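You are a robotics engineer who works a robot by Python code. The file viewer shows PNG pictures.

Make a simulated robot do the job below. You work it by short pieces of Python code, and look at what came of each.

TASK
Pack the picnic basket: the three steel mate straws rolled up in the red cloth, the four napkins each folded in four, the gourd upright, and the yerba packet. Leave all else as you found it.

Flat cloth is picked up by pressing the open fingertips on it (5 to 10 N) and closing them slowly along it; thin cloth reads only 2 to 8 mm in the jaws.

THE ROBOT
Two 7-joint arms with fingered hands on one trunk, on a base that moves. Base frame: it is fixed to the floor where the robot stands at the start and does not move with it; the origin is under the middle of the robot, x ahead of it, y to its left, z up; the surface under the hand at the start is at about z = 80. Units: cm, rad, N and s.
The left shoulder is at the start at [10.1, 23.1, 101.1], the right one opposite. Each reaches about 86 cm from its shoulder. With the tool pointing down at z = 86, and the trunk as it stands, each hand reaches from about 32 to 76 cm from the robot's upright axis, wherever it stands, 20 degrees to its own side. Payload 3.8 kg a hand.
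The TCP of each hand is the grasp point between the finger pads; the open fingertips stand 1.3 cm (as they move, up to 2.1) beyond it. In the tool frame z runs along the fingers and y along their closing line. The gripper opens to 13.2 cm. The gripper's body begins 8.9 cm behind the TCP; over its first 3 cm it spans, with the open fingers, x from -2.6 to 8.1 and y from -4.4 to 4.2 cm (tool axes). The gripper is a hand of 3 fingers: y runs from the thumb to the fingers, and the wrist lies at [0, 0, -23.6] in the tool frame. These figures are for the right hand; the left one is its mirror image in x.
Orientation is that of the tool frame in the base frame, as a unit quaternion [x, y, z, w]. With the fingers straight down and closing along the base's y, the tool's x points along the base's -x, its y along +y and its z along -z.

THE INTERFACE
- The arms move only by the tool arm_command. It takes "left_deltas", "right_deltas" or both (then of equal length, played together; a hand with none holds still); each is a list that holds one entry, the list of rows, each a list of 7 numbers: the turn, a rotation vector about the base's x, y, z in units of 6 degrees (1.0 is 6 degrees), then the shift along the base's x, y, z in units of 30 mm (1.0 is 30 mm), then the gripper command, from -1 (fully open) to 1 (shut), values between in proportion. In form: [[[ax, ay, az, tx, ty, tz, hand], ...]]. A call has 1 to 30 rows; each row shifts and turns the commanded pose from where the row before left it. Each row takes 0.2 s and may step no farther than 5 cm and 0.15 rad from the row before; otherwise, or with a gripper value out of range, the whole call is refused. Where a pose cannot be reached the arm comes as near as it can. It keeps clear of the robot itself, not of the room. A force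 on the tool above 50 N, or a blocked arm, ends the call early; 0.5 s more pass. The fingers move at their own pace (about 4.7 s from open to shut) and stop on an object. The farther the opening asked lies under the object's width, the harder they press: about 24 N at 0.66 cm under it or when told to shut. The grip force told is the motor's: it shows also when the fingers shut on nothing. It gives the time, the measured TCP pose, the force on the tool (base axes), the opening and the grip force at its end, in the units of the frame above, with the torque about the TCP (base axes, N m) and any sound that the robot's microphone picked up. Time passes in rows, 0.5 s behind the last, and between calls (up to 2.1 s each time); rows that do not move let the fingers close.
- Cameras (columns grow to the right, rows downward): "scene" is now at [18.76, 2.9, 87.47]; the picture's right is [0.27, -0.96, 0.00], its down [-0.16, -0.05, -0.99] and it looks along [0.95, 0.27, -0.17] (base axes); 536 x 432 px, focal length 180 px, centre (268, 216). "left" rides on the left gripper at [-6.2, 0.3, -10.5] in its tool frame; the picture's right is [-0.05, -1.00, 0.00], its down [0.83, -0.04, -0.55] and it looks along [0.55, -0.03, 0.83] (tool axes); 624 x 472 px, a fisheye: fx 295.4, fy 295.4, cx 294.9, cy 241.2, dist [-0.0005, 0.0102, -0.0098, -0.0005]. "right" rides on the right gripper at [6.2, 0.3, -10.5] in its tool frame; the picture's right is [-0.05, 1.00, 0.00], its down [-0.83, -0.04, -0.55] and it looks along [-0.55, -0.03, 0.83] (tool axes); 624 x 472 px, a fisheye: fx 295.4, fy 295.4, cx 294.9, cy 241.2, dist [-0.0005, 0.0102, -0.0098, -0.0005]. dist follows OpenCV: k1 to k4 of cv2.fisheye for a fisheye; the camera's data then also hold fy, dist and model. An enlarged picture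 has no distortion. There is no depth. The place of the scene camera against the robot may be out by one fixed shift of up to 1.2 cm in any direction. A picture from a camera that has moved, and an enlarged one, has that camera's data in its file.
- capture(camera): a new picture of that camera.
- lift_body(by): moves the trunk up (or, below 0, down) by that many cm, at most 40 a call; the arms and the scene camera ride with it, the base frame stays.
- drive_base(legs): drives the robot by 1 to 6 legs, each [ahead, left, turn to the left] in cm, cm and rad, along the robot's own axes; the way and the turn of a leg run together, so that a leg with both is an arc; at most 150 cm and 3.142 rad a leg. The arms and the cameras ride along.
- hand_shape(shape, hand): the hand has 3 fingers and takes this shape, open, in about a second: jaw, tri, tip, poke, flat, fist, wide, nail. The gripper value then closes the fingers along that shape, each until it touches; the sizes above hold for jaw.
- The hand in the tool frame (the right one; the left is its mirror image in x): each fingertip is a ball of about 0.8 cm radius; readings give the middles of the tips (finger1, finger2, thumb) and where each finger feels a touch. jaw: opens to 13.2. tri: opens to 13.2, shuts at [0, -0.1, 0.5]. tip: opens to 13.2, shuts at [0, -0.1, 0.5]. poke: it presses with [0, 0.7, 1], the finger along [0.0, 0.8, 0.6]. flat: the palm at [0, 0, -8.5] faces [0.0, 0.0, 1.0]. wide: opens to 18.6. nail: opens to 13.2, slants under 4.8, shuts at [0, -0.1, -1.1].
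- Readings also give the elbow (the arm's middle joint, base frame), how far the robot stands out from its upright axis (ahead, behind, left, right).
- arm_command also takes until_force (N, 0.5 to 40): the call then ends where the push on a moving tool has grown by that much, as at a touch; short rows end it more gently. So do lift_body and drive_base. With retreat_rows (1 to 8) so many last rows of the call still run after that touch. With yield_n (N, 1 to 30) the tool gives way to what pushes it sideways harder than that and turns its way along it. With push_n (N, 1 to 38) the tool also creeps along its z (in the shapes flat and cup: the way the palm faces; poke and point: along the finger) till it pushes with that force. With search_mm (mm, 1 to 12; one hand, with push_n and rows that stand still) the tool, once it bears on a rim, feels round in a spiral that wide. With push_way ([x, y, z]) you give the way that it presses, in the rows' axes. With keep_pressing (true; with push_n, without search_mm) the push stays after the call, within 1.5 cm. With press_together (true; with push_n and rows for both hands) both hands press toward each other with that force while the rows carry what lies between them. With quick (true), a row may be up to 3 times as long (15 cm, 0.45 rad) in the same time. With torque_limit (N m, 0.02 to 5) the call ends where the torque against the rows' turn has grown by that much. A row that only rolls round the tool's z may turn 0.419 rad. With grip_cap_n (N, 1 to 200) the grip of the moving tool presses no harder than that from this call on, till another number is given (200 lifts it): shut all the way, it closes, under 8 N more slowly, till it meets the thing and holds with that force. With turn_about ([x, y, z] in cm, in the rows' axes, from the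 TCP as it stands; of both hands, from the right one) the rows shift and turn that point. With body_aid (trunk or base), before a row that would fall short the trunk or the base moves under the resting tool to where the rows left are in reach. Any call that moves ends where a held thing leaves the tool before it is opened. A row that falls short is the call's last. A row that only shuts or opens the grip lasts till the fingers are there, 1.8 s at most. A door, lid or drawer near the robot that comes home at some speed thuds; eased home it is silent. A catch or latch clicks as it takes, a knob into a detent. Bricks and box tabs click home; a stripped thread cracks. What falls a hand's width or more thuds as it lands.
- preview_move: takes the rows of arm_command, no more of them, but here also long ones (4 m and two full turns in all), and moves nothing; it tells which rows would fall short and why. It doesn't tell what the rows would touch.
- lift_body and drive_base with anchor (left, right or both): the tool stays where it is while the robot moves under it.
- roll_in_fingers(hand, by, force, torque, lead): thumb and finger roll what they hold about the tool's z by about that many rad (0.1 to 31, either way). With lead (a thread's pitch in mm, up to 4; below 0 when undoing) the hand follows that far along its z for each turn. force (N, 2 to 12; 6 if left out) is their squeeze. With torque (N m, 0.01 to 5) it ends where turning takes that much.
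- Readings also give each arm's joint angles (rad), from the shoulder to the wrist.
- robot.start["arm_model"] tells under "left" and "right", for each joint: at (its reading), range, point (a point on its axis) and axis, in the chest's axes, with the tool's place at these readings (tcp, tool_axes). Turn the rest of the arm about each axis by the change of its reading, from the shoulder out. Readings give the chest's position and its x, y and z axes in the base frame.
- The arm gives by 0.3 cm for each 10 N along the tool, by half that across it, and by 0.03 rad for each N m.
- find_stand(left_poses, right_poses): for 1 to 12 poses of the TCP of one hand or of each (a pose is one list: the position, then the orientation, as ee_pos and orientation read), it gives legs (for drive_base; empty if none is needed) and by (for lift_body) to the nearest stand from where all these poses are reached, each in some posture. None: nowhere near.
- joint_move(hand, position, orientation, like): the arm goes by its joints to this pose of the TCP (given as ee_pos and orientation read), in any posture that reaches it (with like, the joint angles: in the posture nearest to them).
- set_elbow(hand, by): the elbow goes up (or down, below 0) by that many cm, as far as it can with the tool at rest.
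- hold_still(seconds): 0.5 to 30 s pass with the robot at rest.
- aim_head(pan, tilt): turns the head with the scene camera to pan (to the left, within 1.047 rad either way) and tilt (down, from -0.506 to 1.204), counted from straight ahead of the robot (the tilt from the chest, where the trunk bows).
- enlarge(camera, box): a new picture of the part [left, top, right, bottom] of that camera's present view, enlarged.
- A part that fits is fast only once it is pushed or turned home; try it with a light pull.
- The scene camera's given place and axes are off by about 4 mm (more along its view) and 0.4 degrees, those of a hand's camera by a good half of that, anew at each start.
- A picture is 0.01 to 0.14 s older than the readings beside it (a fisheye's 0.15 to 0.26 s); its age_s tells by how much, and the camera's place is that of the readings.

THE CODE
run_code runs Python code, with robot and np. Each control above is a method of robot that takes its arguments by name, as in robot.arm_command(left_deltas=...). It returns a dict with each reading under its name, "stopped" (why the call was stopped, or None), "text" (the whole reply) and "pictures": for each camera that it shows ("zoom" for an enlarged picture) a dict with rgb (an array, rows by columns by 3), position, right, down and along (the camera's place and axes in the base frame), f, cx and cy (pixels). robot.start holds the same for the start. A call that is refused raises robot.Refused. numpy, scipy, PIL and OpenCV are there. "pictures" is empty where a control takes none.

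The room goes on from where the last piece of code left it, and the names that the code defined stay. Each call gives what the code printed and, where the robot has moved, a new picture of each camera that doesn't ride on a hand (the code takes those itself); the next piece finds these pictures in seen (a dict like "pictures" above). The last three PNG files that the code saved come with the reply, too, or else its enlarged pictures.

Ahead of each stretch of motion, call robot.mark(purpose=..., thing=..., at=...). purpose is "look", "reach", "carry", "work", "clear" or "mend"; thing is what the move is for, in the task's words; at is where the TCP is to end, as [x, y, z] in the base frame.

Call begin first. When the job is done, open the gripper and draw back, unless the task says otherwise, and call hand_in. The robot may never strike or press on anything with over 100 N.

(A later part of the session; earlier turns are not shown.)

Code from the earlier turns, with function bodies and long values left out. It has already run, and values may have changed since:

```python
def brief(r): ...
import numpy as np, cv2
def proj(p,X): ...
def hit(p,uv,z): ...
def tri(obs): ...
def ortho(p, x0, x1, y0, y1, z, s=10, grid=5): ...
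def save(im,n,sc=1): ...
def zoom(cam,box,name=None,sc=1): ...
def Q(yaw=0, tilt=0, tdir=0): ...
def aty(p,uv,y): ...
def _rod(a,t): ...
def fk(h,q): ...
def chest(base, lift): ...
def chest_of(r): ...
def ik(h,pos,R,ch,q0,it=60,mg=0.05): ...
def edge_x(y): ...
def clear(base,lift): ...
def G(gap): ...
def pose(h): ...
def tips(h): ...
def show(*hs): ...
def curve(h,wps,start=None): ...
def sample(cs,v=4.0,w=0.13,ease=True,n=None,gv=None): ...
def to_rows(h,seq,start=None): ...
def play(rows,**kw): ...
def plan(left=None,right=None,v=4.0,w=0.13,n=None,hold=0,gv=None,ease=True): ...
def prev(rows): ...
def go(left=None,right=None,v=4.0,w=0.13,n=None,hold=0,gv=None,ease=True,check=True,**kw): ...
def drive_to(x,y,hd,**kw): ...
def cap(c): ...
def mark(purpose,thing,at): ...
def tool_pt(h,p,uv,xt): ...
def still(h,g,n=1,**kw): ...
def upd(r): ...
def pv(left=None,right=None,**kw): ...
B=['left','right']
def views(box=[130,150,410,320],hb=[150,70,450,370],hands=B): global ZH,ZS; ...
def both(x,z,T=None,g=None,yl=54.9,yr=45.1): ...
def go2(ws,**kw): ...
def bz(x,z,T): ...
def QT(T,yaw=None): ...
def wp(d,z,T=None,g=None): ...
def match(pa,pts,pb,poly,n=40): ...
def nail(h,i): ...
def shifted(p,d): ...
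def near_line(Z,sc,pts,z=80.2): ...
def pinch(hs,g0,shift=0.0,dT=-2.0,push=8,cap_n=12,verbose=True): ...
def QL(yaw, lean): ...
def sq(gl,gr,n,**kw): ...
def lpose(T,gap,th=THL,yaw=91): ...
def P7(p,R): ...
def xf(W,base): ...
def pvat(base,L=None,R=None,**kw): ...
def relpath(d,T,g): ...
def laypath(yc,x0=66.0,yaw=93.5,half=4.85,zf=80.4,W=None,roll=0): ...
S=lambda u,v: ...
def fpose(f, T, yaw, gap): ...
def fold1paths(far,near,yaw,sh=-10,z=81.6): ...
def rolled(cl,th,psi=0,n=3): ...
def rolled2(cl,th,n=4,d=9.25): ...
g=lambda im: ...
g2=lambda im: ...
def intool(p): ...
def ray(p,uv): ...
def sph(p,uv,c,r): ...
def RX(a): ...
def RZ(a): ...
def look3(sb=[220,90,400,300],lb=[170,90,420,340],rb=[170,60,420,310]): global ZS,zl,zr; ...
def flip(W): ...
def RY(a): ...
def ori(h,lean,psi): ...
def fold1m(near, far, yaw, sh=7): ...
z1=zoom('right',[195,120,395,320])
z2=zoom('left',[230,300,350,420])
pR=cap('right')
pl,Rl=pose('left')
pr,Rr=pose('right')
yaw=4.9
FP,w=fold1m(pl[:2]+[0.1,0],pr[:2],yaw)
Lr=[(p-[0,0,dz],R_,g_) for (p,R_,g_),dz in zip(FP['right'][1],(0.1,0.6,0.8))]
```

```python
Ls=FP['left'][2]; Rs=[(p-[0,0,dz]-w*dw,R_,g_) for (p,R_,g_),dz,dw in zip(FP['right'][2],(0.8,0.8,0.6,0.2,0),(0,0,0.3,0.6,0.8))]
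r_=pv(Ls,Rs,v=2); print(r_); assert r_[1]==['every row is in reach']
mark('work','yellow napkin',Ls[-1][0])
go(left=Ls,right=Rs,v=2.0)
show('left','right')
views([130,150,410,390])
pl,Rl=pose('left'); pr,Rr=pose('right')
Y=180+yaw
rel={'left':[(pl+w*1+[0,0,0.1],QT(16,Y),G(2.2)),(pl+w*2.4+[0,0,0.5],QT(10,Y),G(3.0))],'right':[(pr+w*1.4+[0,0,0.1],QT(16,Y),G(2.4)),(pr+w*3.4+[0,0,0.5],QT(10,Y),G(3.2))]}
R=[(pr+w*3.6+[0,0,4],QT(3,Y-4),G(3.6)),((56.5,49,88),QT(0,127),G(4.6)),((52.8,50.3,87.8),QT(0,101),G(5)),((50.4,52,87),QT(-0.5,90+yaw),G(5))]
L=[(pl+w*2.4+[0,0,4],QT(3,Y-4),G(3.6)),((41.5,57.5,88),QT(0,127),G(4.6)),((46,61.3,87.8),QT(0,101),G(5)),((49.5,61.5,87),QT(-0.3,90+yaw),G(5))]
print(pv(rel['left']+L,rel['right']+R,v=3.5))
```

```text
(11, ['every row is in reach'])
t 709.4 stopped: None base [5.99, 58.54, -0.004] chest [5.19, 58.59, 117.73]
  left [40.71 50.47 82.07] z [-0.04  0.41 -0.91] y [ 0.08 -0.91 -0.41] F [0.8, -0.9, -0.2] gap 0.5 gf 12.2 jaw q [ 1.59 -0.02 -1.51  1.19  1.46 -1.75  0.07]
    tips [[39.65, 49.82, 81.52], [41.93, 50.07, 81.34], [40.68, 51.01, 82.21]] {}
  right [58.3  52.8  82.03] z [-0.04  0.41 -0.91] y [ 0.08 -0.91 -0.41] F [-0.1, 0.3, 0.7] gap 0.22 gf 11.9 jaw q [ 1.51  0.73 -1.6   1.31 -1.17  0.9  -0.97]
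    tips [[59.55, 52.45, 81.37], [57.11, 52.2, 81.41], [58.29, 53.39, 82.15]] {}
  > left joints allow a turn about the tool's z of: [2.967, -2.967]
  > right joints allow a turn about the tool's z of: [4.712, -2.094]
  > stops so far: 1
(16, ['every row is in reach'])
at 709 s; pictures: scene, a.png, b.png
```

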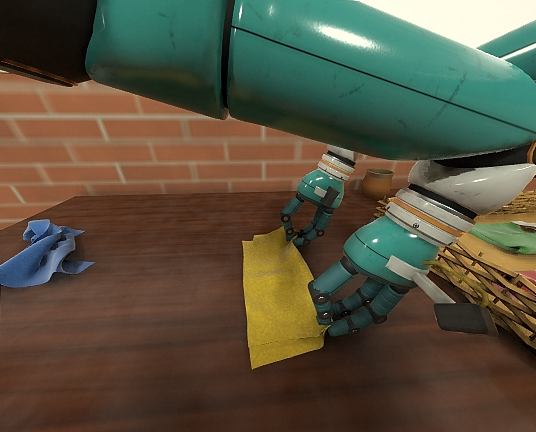

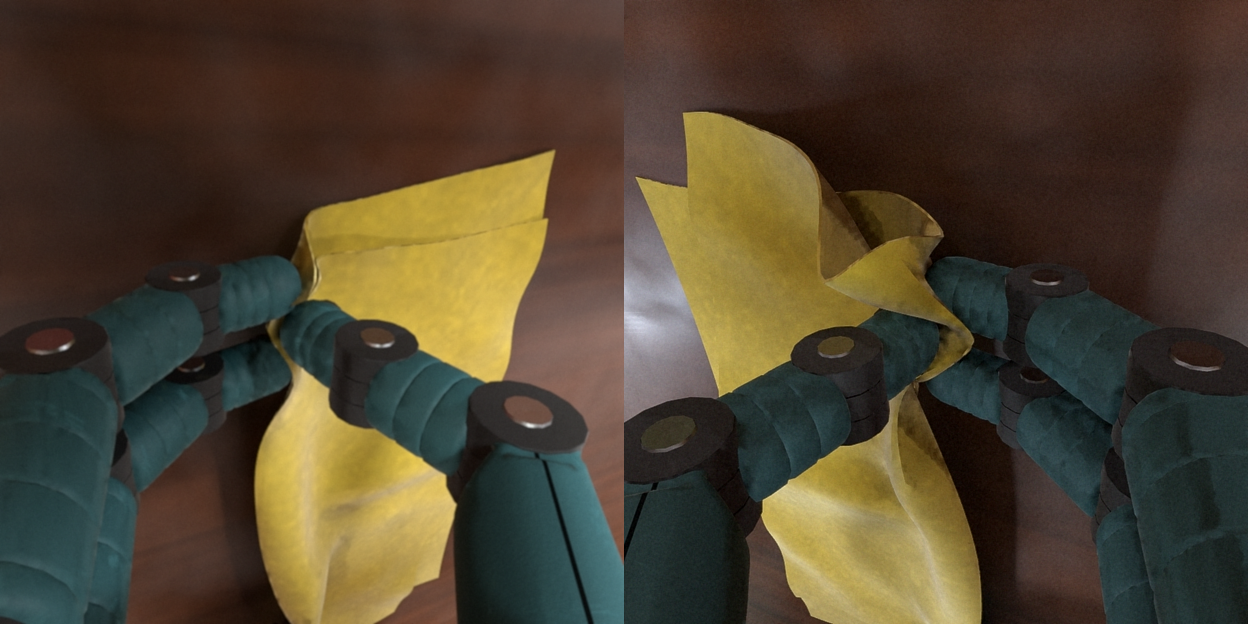

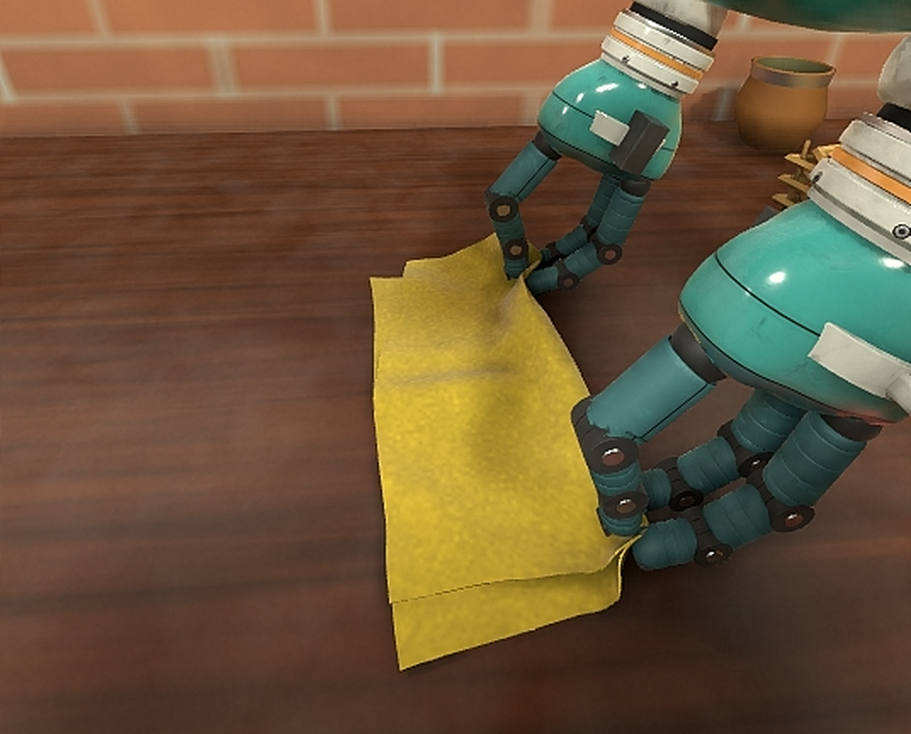

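```python
mark('clear','yellow napkin',rel['left'][-1][0])
go(left=rel['left'],right=rel['right'],n=6)
go(left=[(pl+w*2.4+[0,0,4.5],QT(0,Y),G(3.6)),((39.5,55,87.3),QT(0,Y),G(4))],right=[(pr+w*3.4+[0,0,4.5],QT(0,Y),G(3.6)),((59.5,56.5,87.3),QT(0,Y),G(5))],v=2.5,hold=1)
show('left','right')
pL=cap('left'); pR=cap('right'); ZS=zoom('scene',[180,190,380,390],'b.png',1.7)
a=ortho(pL,33,66,44,70,80.1,s=20); b=ortho(pR,33,66,44,70,80.1,s=20)
save(np.hstack([a,b]),'a.png',1.0)
```

```text
t 712.8 stopped: None base [6.0, 58.54, -0.004] chest [5.18, 58.57, 117.74]
  left [39.49 55.06 87.31] z [-0.  0. -1.] y [ 0.08 -1.   -0.  ] F [0.5, -0.7, 0.2] gap 3.94 gf 0.1 jaw q [ 1.5   0.46 -1.35  1.88  1.38 -1.52  0.24]
    tips [[38.45, 52.25, 86.77], [40.87, 52.42, 86.82], [39.26, 57.97, 86.93]] {}
  right [59.42 56.54 87.3 ] z [-0.  0. -1.] y [ 0.08 -1.   -0.  ] F [0.0, 0.0, 0.0] gap 4.93 gf 0.0 jaw q [ 1.8   0.46 -1.76  1.16 -1.27  1.19 -0.67]
    tips [[60.94, 53.38, 86.6], [58.49, 53.21, 86.79], [59.13, 59.94, 86.85]] {}
  > left joints allow a turn about the tool's z of: [3.142, -2.967]
  > right joints allow a turn about the tool's z of: [4.014, -2.269]
  > stops so far: 1
at 713 s; pictures: scene, b.png, a.png
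```

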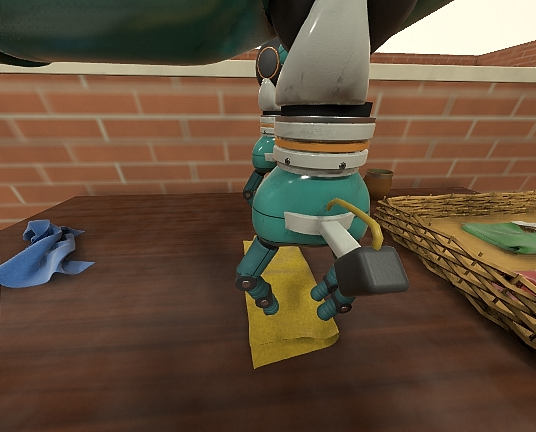

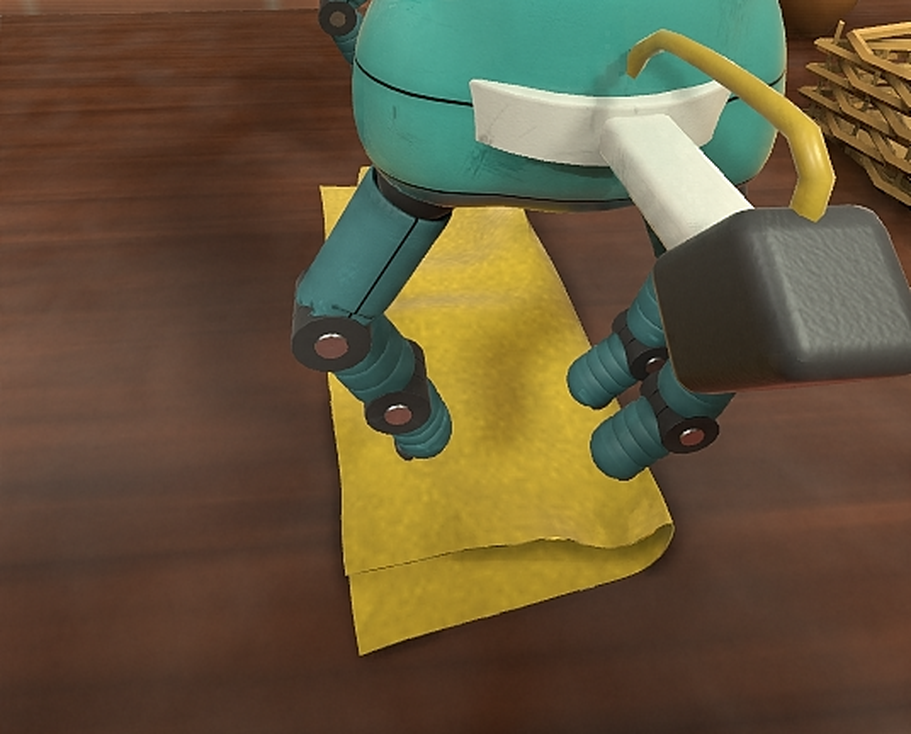

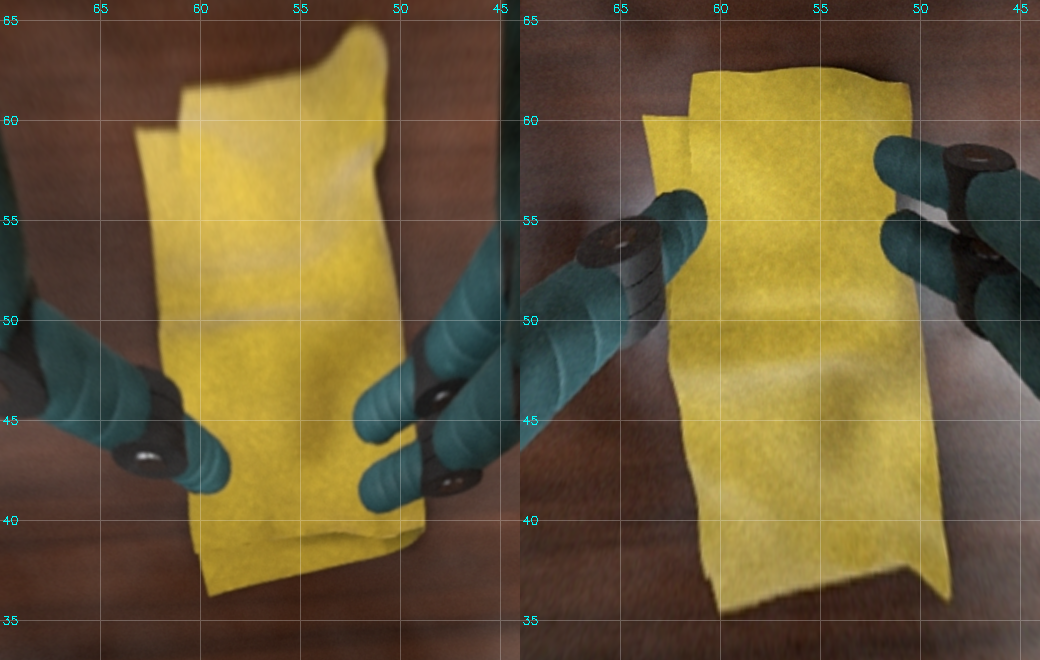

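```python
def tpose(c,T,Y,gap):
    R_=QT(T,Y); return (np.array(c,float)-R_.apply([0,-(gap/2+0.87),0.42]),R_,G(gap))
W1=[tpose((61.3,60.2,84.5),-7,185,4.9),tpose((61.55,60.2,81.25),-9,185,4.9)]
print(pv(None,W1))
mark('mend','yellow napkin',W1[-1][0])
go(right=W1,v=2.5)
still('right',G(4.9),2,push_n=3)
show('right')
d=np.array([-1.8,2.3,0])
play({'right':[[0,0,0]+[float(x) for x in d/5/3]+[G(4.9)]]*5},push_n=3)
show('right')
pL=cap('left'); pR=cap('right')
a=ortho(pL,33,66,44,70,80.1,s=20); b=ortho(pR,33,66,44,70,80.1,s=20)
save(np.hstack([a,b]),'a.png',1.0)
```

```text
(3, ['every row is in reach'])
t 714.6 stopped: None base [6.0, 58.54, -0.004] chest [5.18, 58.59, 117.73]
  right [61.84 56.98 81.92] z [ 0.02 -0.16 -0.99] y [ 0.09 -0.98  0.16] F [-0.3, 0.1, -0.1] gap 4.87 gf 0.0 jaw q [ 1.72  0.19 -1.83  0.75 -1.32  1.28 -0.79]
    tips [[63.39, 53.76, 81.79], [60.94, 53.6, 81.96], [61.52, 60.16, 80.98]] {}
  > right joints allow a turn about the tool's z of: [3.84, -2.094]
  > stops so far: 1
t 716.1 stopped: None base [6.0, 58.54, -0.004] chest [5.14, 58.57, 117.74]
  right [60.08 59.19 81.57] z [ 0.02 -0.16 -0.99] y [ 0.09 -0.98  0.16] F [0.5, -1.4, 5.0] gap 4.77 gf 0.1 jaw q [ 1.73  0.17 -1.83  0.81 -1.32  1.26 -0.71]
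    tips [[61.63, 55.97, 81.43], [59.17, 55.82, 81.59], [59.8, 62.23, 80.68]] {'right_touch': [None, None, [-0.45, -3.46, 1.43]]}
  > right joints allow a turn about the tool's z of: [3.84, -2.269]
  > stops so far: 1
at 716 s; pictures: scene, a.png
```

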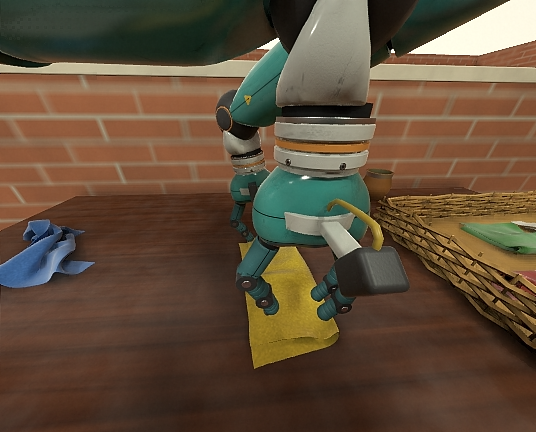

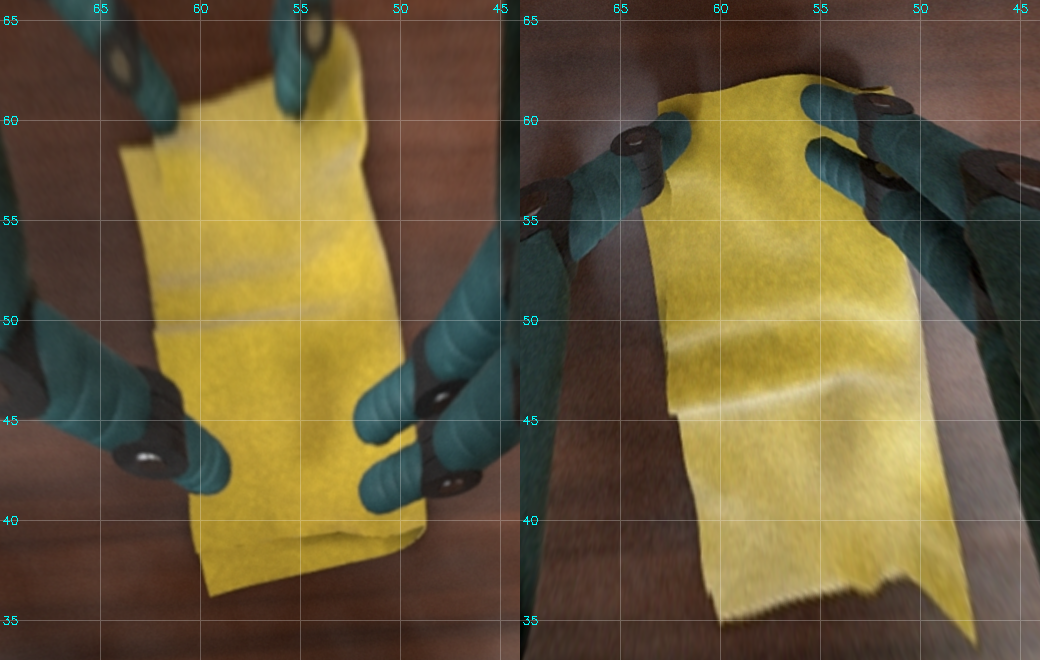

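```python
Rw=[tpose((59.8,62.3,82.3),-9,185,4.9),tpose((58.6,63.7,82.3),-9,185,4.9),tpose((58.3,63.85,80.95),-9,185,4.9)]
Lw=[tpose((39.4,58.5,85),-4,185,4.0),tpose((39.6,59.2,83),-8,185,4.0),tpose((39.6,59.2,81.05),-10,185,4.0)]
print(pv(Lw,Rw))
mark('mend','yellow napkin',Lw[-1][0])
go(left=Lw,right=Rw,n=7)
play({'left':[[0,0,0,0,0,0,G(4.0)]]*3,'right':[[0,0,0,0,0,0,G(4.9)]]*3},push_n=4)
show('left','right')
z1=zoom('right',[130,130,330,330]); z2=zoom('left',[260,110,460,310]); save(np.hstack([z2['rgb'],g(z1['rgb'])]),'a.png',1.0)
```

```text
(3, ['every row is in reach'])
t 718.9 stopped: None base [6.0, 58.54, -0.004] chest [5.11, 58.6, 117.75]
  left [39.83 56.42 81.69] z [ 0.01 -0.17 -0.99] y [ 0.09 -0.98  0.17] F [0.1, 1.0, 4.5] gap 3.97 gf 0.1 jaw q [ 1.32  0.58 -1.38  1.95  1.19 -1.31  0.18]
    tips [[38.82, 53.55, 81.64], [41.24, 53.75, 81.69], [39.58, 59.22, 80.81]] {}
  right [58.57 60.64 81.63] z [ 0.01 -0.15 -0.99] y [ 0.08 -0.98  0.15] F [-0.6, 0.9, 5.5] gap 4.9 gf 0.1 jaw q [ 1.74  0.16 -1.82  0.87 -1.33  1.26 -0.64]
    tips [[60.1, 57.41, 81.46], [57.64, 57.27, 81.63], [58.38, 63.84, 80.73]] {}
  > left joints allow a turn about the tool's z of: [3.316, -3.316]
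  > right joints allow a turn about the tool's z of: [3.665, -2.269]
  > stops so far: 1
at 719 s; pictures: scene, a.png
```

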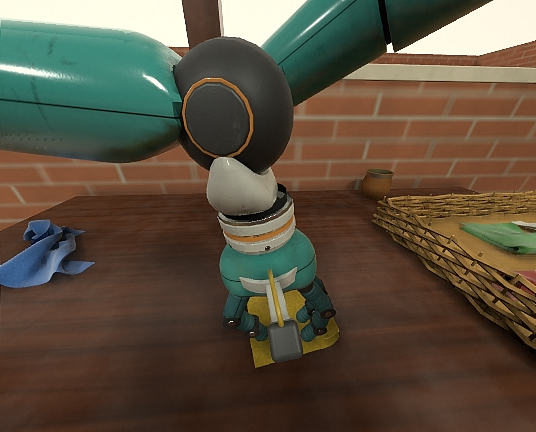

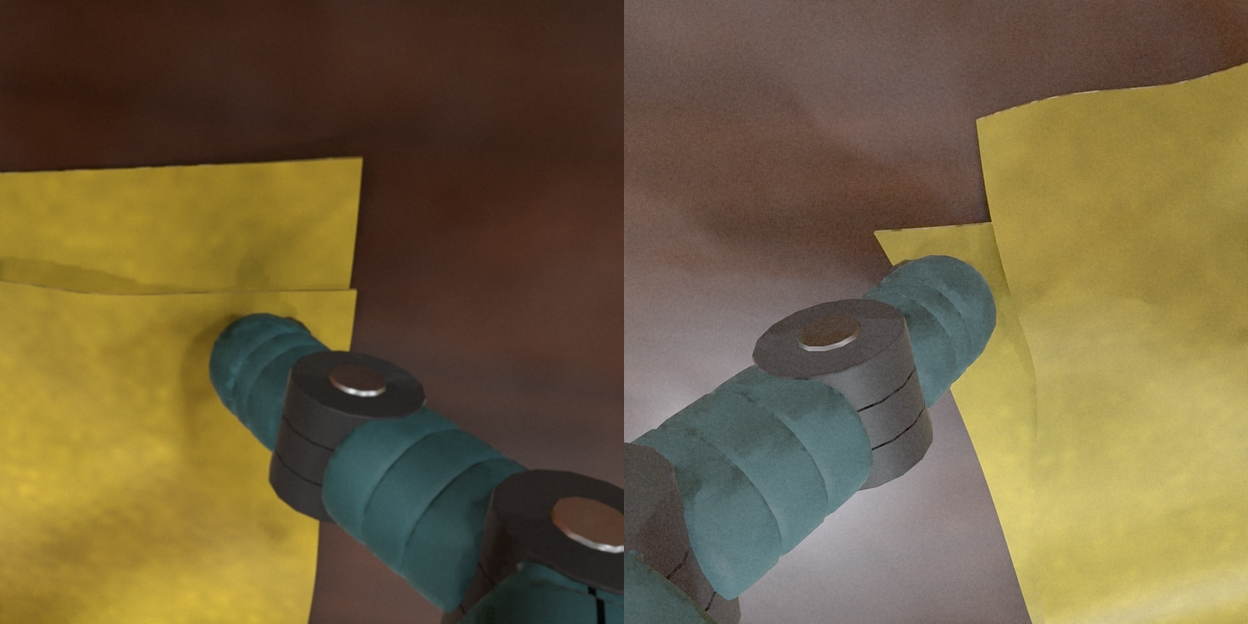

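```python
d=np.array([-2.85,-0.6,0])
play({'left':[[0,0,0]+[float(x) for x in d/6/3]+[G(4.0)]]*6,'right':[[0,0,0,0,0,0,G(4.9)]]*6},push_n=4)
show('left','right')
z1=zoom('right',[130,130,330,330]); z2=zoom('left',[260,110,460,310]); save(np.hstack([z2['rgb'],g(z1['rgb'])]),'b.png',1.0)
pL=cap('left'); pR=cap('right')
a=ortho(pL,33,66,44,70,80.1,s=20); b=ortho(pR,33,66,44,70,80.1,s=20)
save(np.hstack([a,b]),'a.png',1.0)
```

```text
t 720.6 stopped: None base [6.0, 58.54, -0.004] chest [5.15, 58.58, 117.74]
  left [37.06 55.87 81.7 ] z [ 0.01 -0.17 -0.98] y [ 0.09 -0.98  0.17] F [2.8, 0.0, 3.1] gap 4.0 gf 0.1 jaw q [ 1.31  0.56 -1.39  2.03  1.14 -1.34  0.27]
    tips [[36.05, 53.0, 81.65], [38.46, 53.19, 81.71], [36.82, 58.67, 80.81]] {'left_touch': [None, None, [-0.08, -3.23, 1.4]]}
  right [58.54 60.62 81.66] z [ 0.01 -0.15 -0.99] y [ 0.09 -0.98  0.15] F [-1.5, -0.4, 4.1] gap 4.9 gf 0.0 jaw q [ 1.74  0.16 -1.82  0.87 -1.33  1.26 -0.64]
    tips [[60.07, 57.39, 81.49], [57.62, 57.25, 81.66], [58.34, 63.82, 80.76]] {}
  > left joints allow a turn about the tool's z of: [3.491, -3.142]
  > right joints allow a turn about the tool's z of: [3.665, -2.269]
  > stops so far: 1
at 721 s; pictures: scene, b.png, a.png
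```

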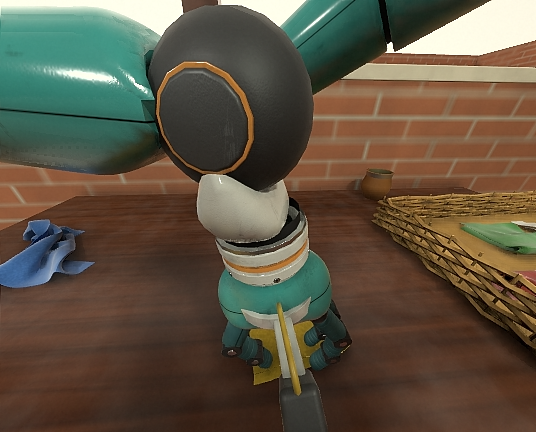

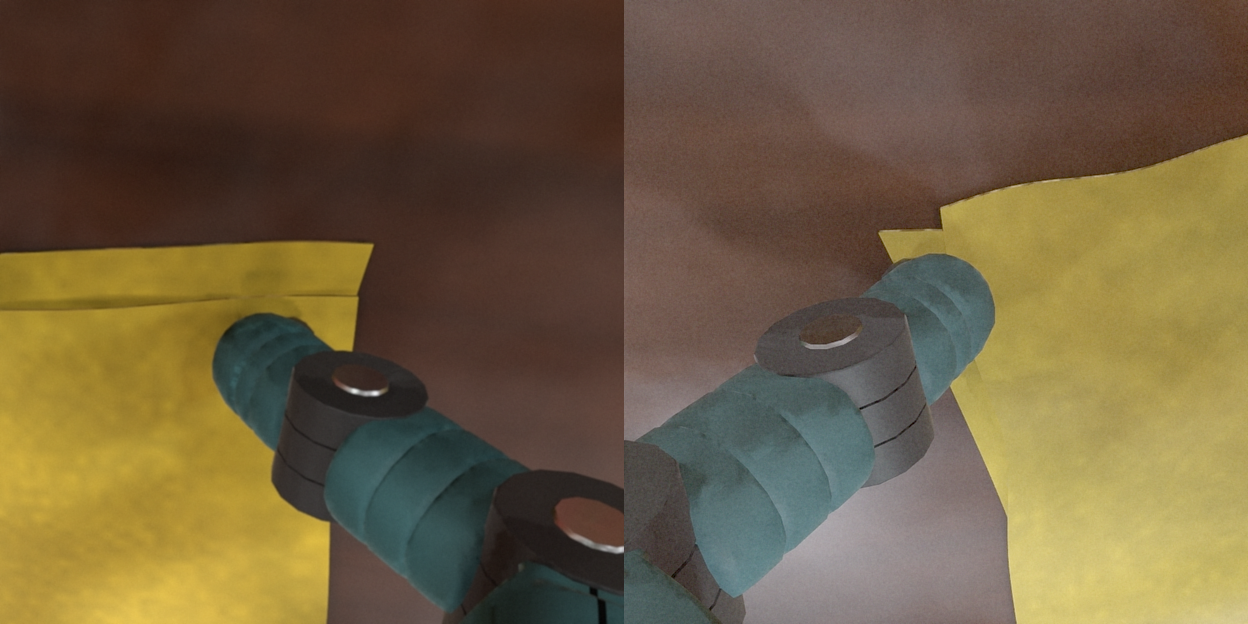

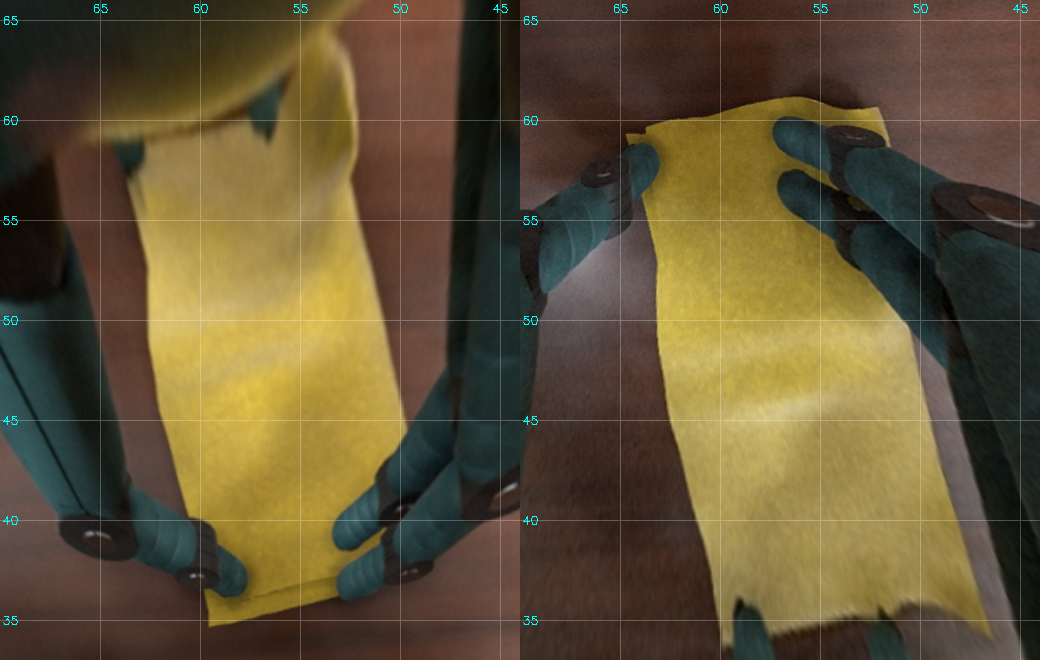

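```python
pl,Rl=pose('left'); pr,Rr=pose('right')
yaw=10.5
R=[(pr+[0,0,3],QT(-6,183),G(4.9)),((57,53.5,87.5),QT(-1,135),G(5)),((52,51,87.6),QT(0,108),G(5)),((48.7,51.6,86.8),QT(-0.8,90+yaw),G(5))]
L=[(pl+[0,0,3],QT(-7,183),G(4.0)),((39,59,87.5),QT(-1,135),G(4.8)),((43.5,60.7,87.6),QT(0,108),G(5)),((46.95,60.9,86.8),QT(0,90+yaw),G(5))]
r_=pv(L,R,v=3.5); print(r_); assert r_[1]==['every row is in reach']
mark('reach','yellow napkin',L[-1][0])
go(left=L,right=R,v=3.5,hold=1)
show('left','right')
pL=cap('left'); pR=cap('right'); ZS=zoom('scene',[170,190,390,400],'b.png',1.7)
a=ortho(pL,32,64,44,70,80.2,s=20); b=ortho(pR,32,64,44,70,80.2,s=20)
save(np.hstack([a,b]),'a.png',1.0)
zl=zoom('left',[145,60,445,300],'c.png',1.3)
```

```text
(14, ['every row is in reach'])
t 724.2 stopped: None base [6.0, 58.54, -0.004] chest [5.16, 58.59, 117.75]
  left [46.88 60.84 86.64] z [-0.01 -0.   -1.  ] y [-0.98 -0.18  0.01] F [0.0, -0.3, 0.1] gap 4.96 gf 0.1 jaw q [ 1.53  0.63 -1.41  1.77  1.45 -1.41 -1.5 ]
    tips [[43.42, 61.4, 86.13], [43.86, 58.98, 86.15], [50.25, 61.43, 86.27]] {}
  right [48.74 51.5  86.59] z [-0.02 -0.   -1.  ] y [-0.98 -0.18  0.02] F [-0.3, -0.3, -0.4] gap 4.9 gf 0.1 jaw q [ 1.93  0.69 -1.96  1.76 -1.34  0.95  1.12]
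    tips [[45.73, 49.68, 85.96], [45.33, 52.11, 86.15], [52.05, 52.1, 86.13]] {}
  > left joints allow a turn about the tool's z of: [1.396, -4.538]
  > right joints allow a turn about the tool's z of: [2.443, -4.014]
  > stops so far: 1
at 724 s; pictures: scene, b.png, a.png, c.png
```

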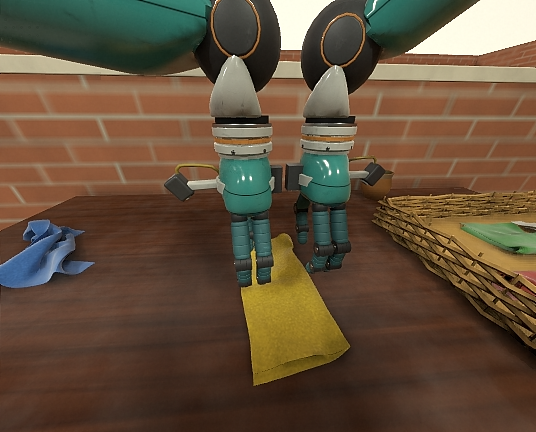

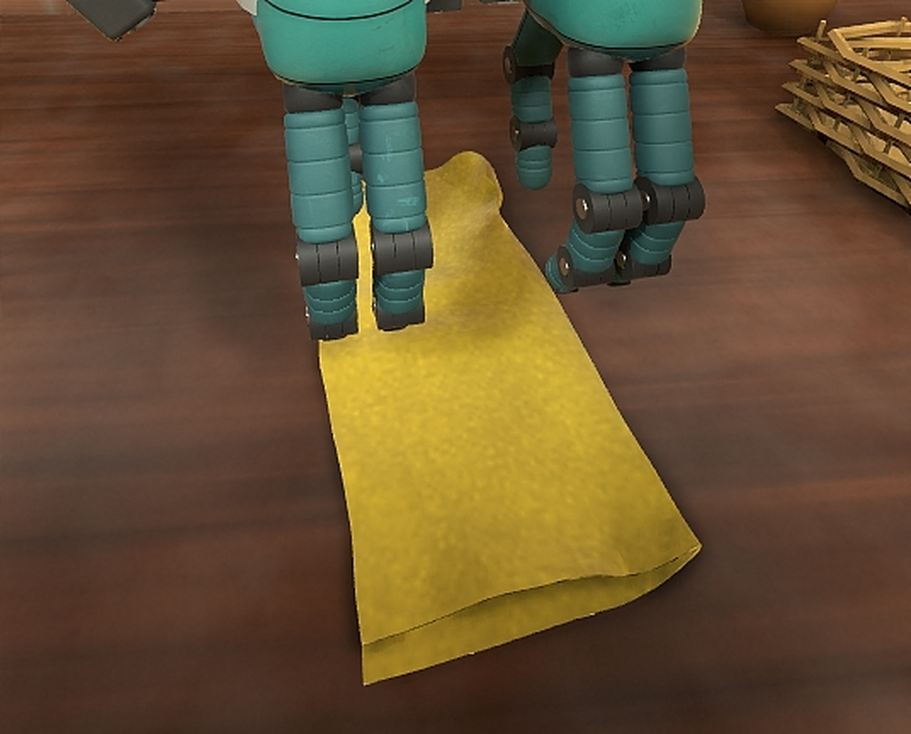

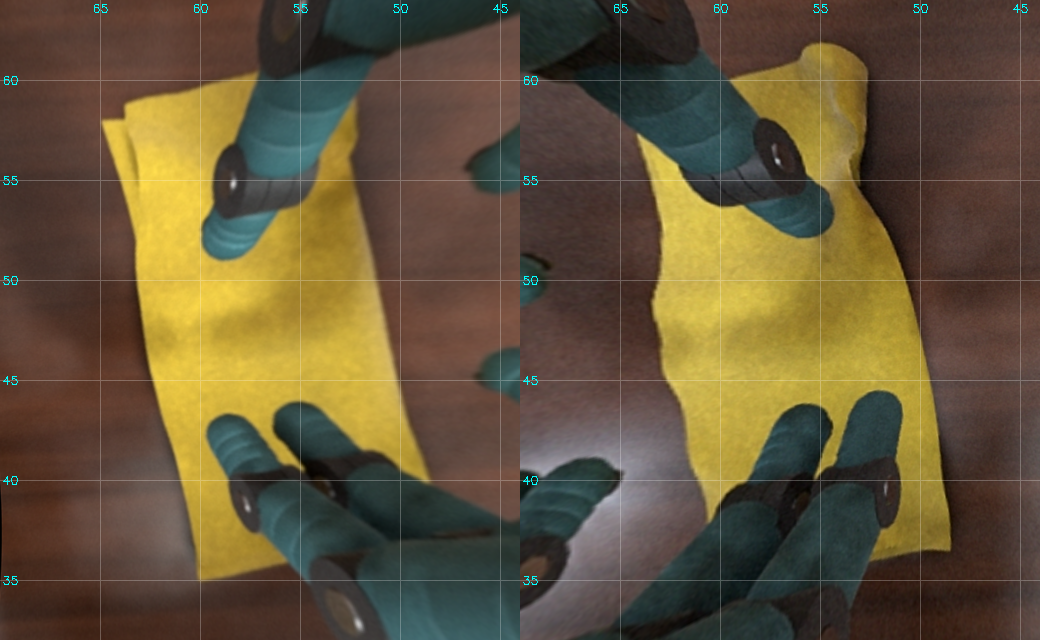

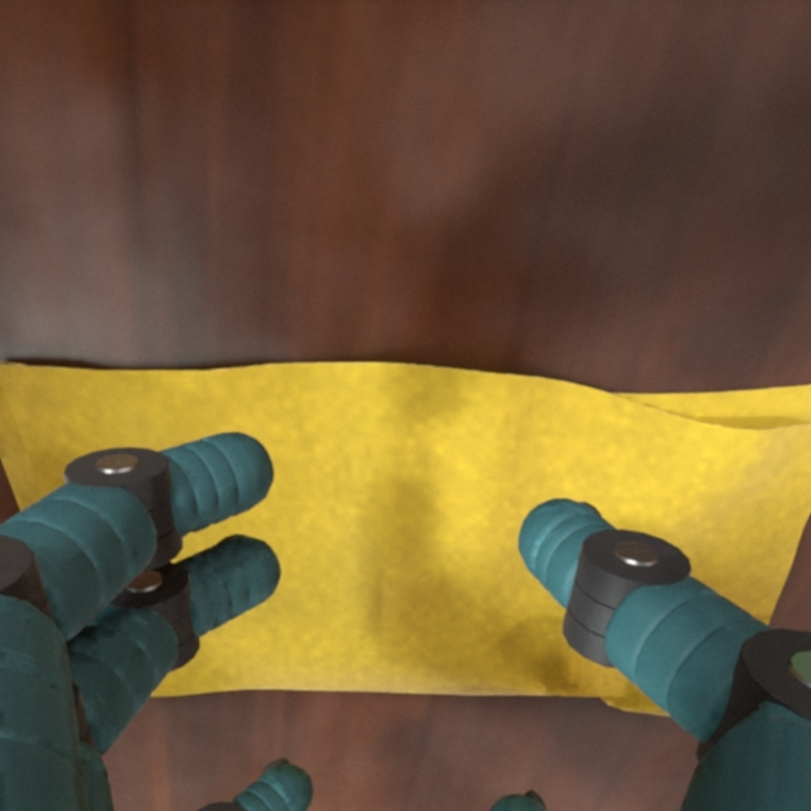

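```python
mark('reach','yellow napkin',[47.8,60.95,81.7])
go(left=[((47.8,60.95,81.7),QT(0.0,90+yaw),G(4.6))],right=[((49.5,51.7,81.7),QT(-0.6,90+yaw),G(4.6))],v=2.5)
mark('work','yellow napkin',[47.8,60.95,81])
pinch(B,4.6,shift=0,dT=-3,push=9)
show('left','right')
views([190,200,370,380],[190,110,410,330])
pR=cap('right'); pL=cap('left')
a=ortho(pL,32,64,44,70,80.2,s=20); b=ortho(pR,32,64,44,70,80.2,s=20)
save(np.hstack([a,b]),'c.png',1.0)
```

```text
press {'left': (11.1, -0.39, 4.68), 'right': (8.5, -0.05, 4.59)}
t 729.6 stopped: None base [6.0, 58.54, -0.004] chest [4.97, 58.59, 117.8]
  left [47.73 60.88 81.01] z [-0.05 -0.01 -1.  ] y [-0.98 -0.18  0.05] F [-1.2, -0.9, 9.3] gap 1.08 gf 11.8 jaw q [ 1.45  0.57 -1.46  1.62  1.42 -1.33 -1.6 ]
    tips [[46.66, 61.89, 80.7], [47.02, 59.52, 80.77], [48.51, 61.06, 80.87]] {}
  right [49.48 51.87 81.  ] z [-0.06 -0.01 -1.  ] y [-0.98 -0.18  0.06] F [-0.5, 1.1, 8.8] gap 0.87 gf 11.9 jaw q [ 1.8   0.59 -1.97  1.6  -1.34  0.94  1.05]
    tips [[48.95, 50.52, 80.68], [48.24, 52.92, 80.77], [50.02, 51.99, 80.9]] {}
  > left joints allow a turn about the tool's z of: [1.396, -4.887]
  > right joints allow a turn about the tool's z of: [2.443, -4.014]
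  > stops so far: 1
at 730 s; pictures: scene, a.png, b.png, c.png
```

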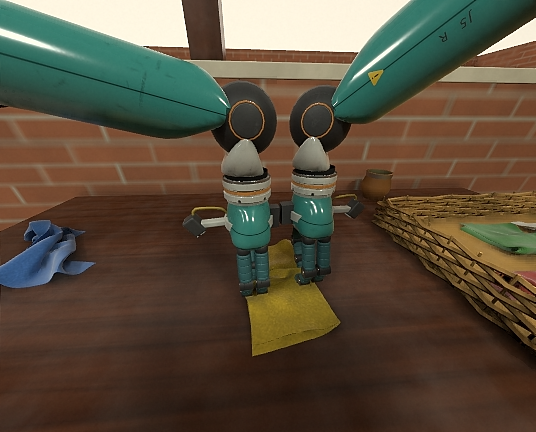

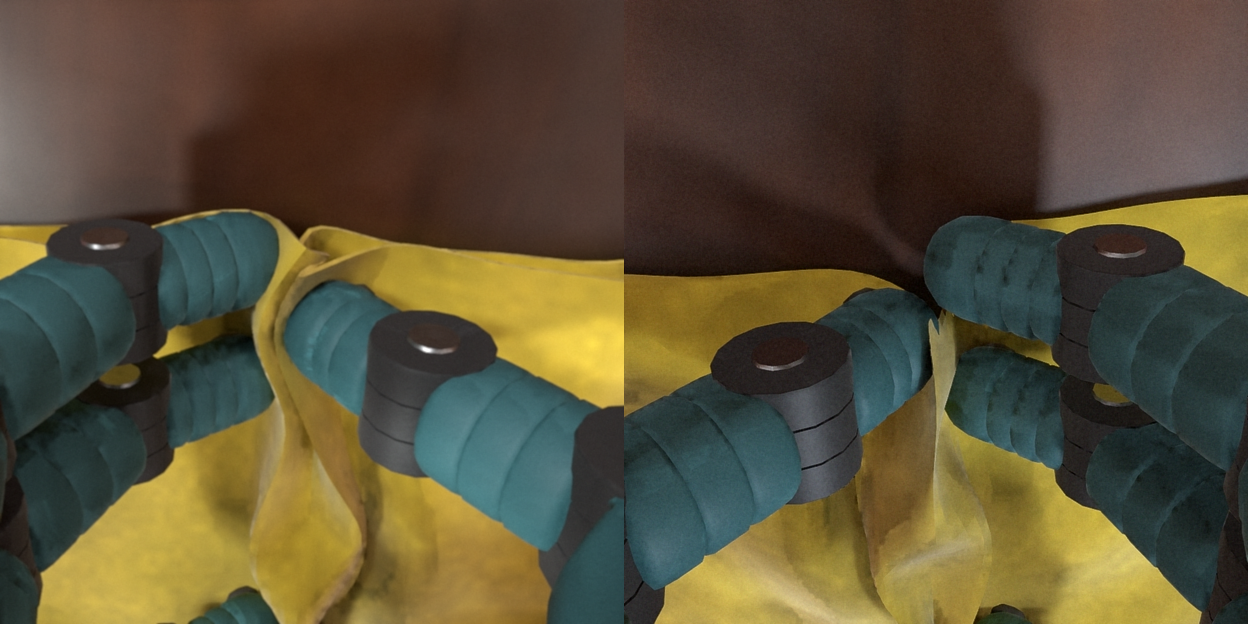

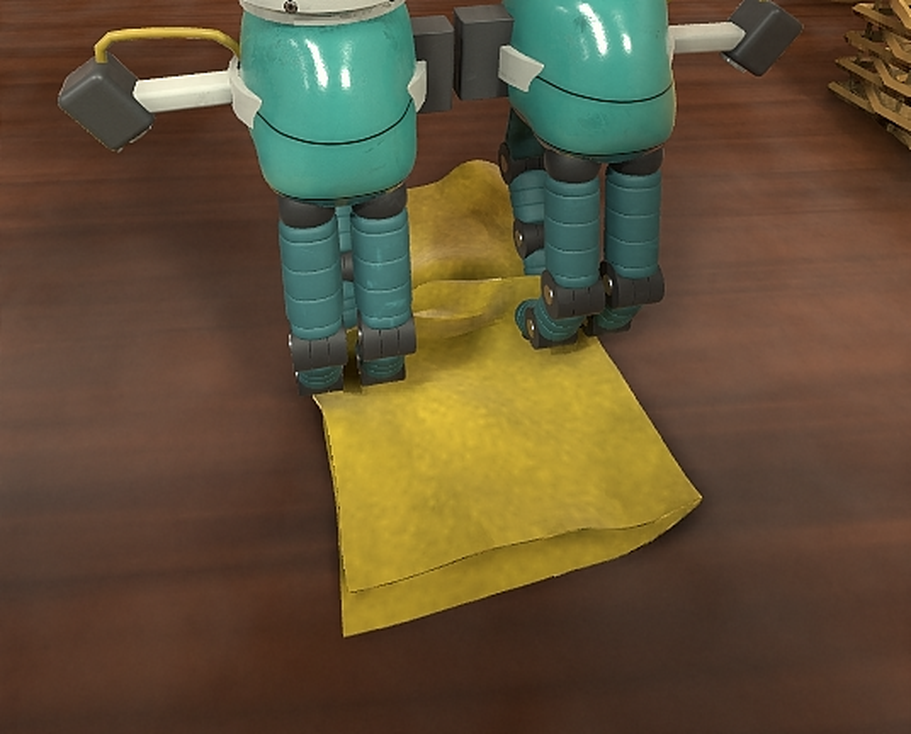

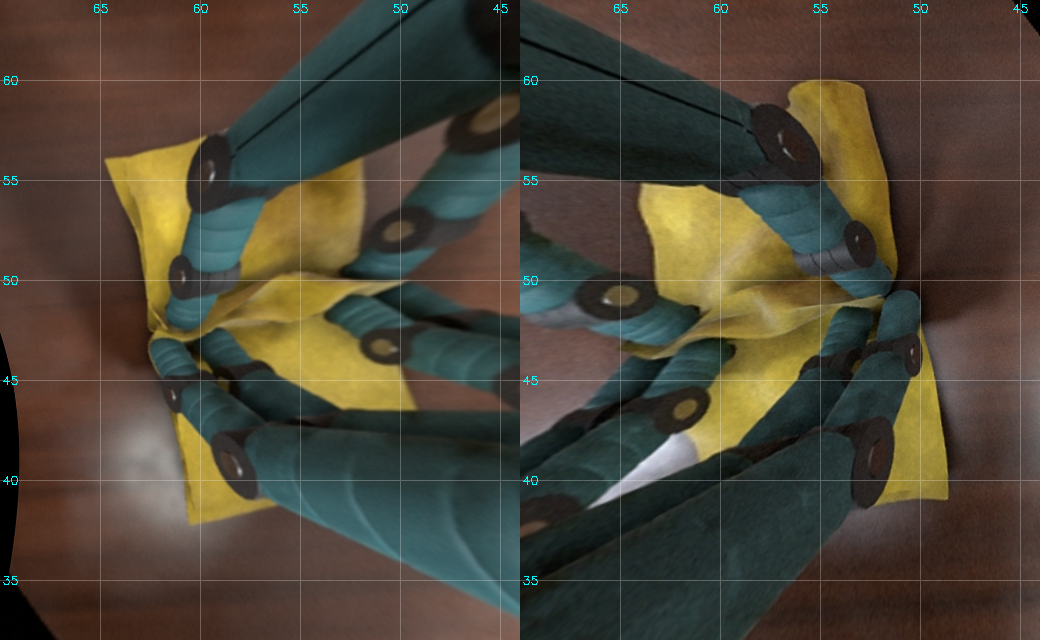

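```python
pl,Rl=pose('left'); pr,Rr=pose('right'); print(np.linalg.norm(pl-pr))
u=(pl-pr)*[1,1,0]; u/=np.linalg.norm(u); m=(pl+pr)/2*[1,1,0]
mark('carry','yellow napkin',m+u*4.6+[0,0,94])
go(left=[(pl+[0,0,2.5],Rl,1),(m+u*4.62+[0,0,94],QT(0,90+yaw),1)],right=[(pr+[0,0,2.5],Rr,1),(m-u*4.62+[0,0,94],QT(0,90+yaw),1)],v=1.8,hold=1)
show('left','right')
views([190,150,390,330])
```

```text
9.178382210389808
t 732.0 stopped: None base [6.0, 58.54, -0.004] chest [5.13, 58.58, 117.8]
  left [47.79 61.01 93.63] z [-0. -0. -1.] y [-0.98 -0.18  0.  ] F [0.6, -2.0, -0.1] gap 0.78 gf 12.2 jaw q [ 1.62  0.67 -1.32  1.77  1.57 -1.5  -1.52]
    tips [[46.7, 62.05, 93.13], [47.24, 59.65, 93.35], [48.58, 61.2, 93.53]] {}
  right [49.46 51.7  93.68] z [-0.   -0.01 -1.  ] y [-0.98 -0.18  0.  ] F [-0.2, 1.6, -0.1] gap 0.28 gf 12.2 jaw q [ 2.02  0.76 -1.87  1.78 -1.25  1.08  1.08]
    tips [[49.02, 50.36, 93.35], [48.36, 52.72, 93.14], [50.13, 51.81, 93.48]] {}
  > left joints allow a turn about the tool's z of: [1.396, -4.538]
  > right joints allow a turn about the tool's z of: [2.443, -4.014]
  > stops so far: 1
at 733 s; pictures: scene, a.png, b.png
```

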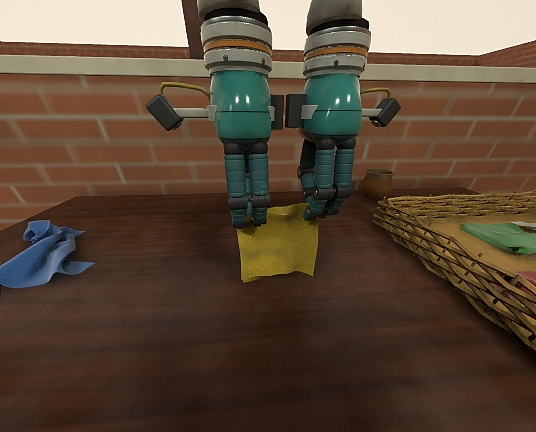

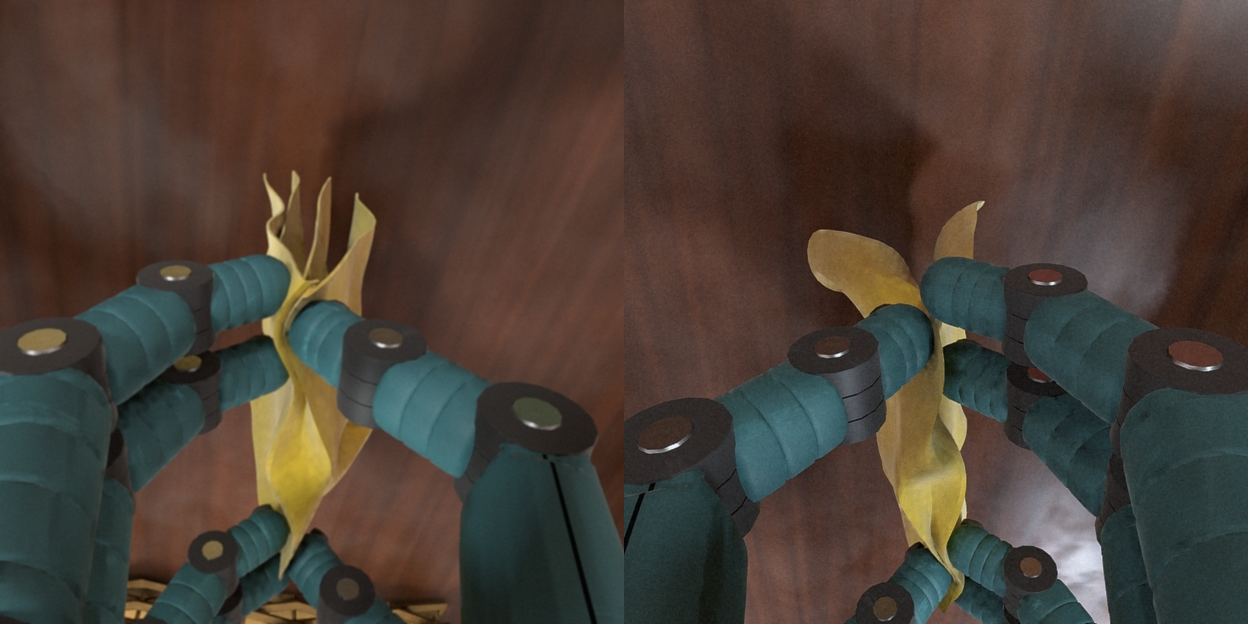

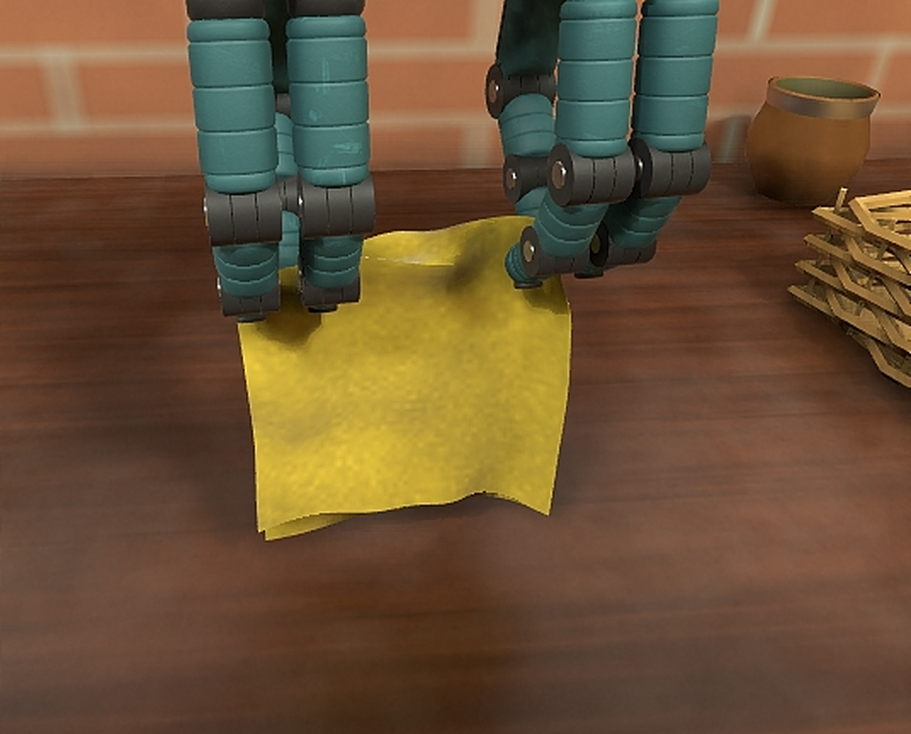

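```python
W=[(-7,21.5,0),(-5,16.3,2),(-2.5,12.6,12),(-4,10.8,19),(-6.5,8.6,21),(-9.7,5.4,19),(-12,2.6,16)]
L,R=laypath(18.3,66.7,half=4.63,W=W)
BB=(5.5,18,0.05)
r_=pvat(BB,L,R,v=4); print(r_,L[-1][0],R[-1][0]); assert r_[1]==['every row is in reach']
mark('carry','yellow napkin',L[0][0])
go(left=xf(L[:1],BB),right=xf(R[:1],BB),v=2.5)
drive_to(*BB)
show('left','right')
pL=cap('left'); pR=cap('right'); ZS=zoom('scene',[110,90,430,340],'b.png',1.7)
a=ortho(pL,40,76,-8,34,80.8,s=14); b=ortho(pR,40,76,-8,34,80.8,s=14)
save(np.hstack([a,b]),'a.png',1.0)
```

```text
(12, ['every row is in reach']) [54.44 22.19 83.  ] [55.01 12.95 83.  ]
t 739.5 stopped: None base [5.56, 18.27, 0.042] chest [4.54, 18.18, 117.76]
  left [ 59.29  22.54 101.83] z [ 0.  0. -1.] y [-1.   -0.06  0.  ] F [0.3, -0.6, 0.0] gap 0.78 gf 12.5 jaw q [ 1.79  0.52 -1.27  1.14  1.66 -1.64 -2.12]
    tips [[58.34, 23.7, 101.33], [58.58, 21.25, 101.55], [60.1, 22.63, 101.73]] {}
  right [ 59.81  13.28 101.88] z [ 0.  0. -1.] y [-1.   -0.06 -0.  ] F [-0.2, 0.2, 0.0] gap 0.28 gf 11.8 jaw q [ 2.05  0.68 -1.81  1.27 -1.06  1.33  0.86]
    tips [[59.21, 12.01, 101.54], [58.85, 14.44, 101.34], [60.49, 13.31, 101.68]] {}
  > stops so far: 1
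at 740 s; pictures: scene, b.png, a.png
```

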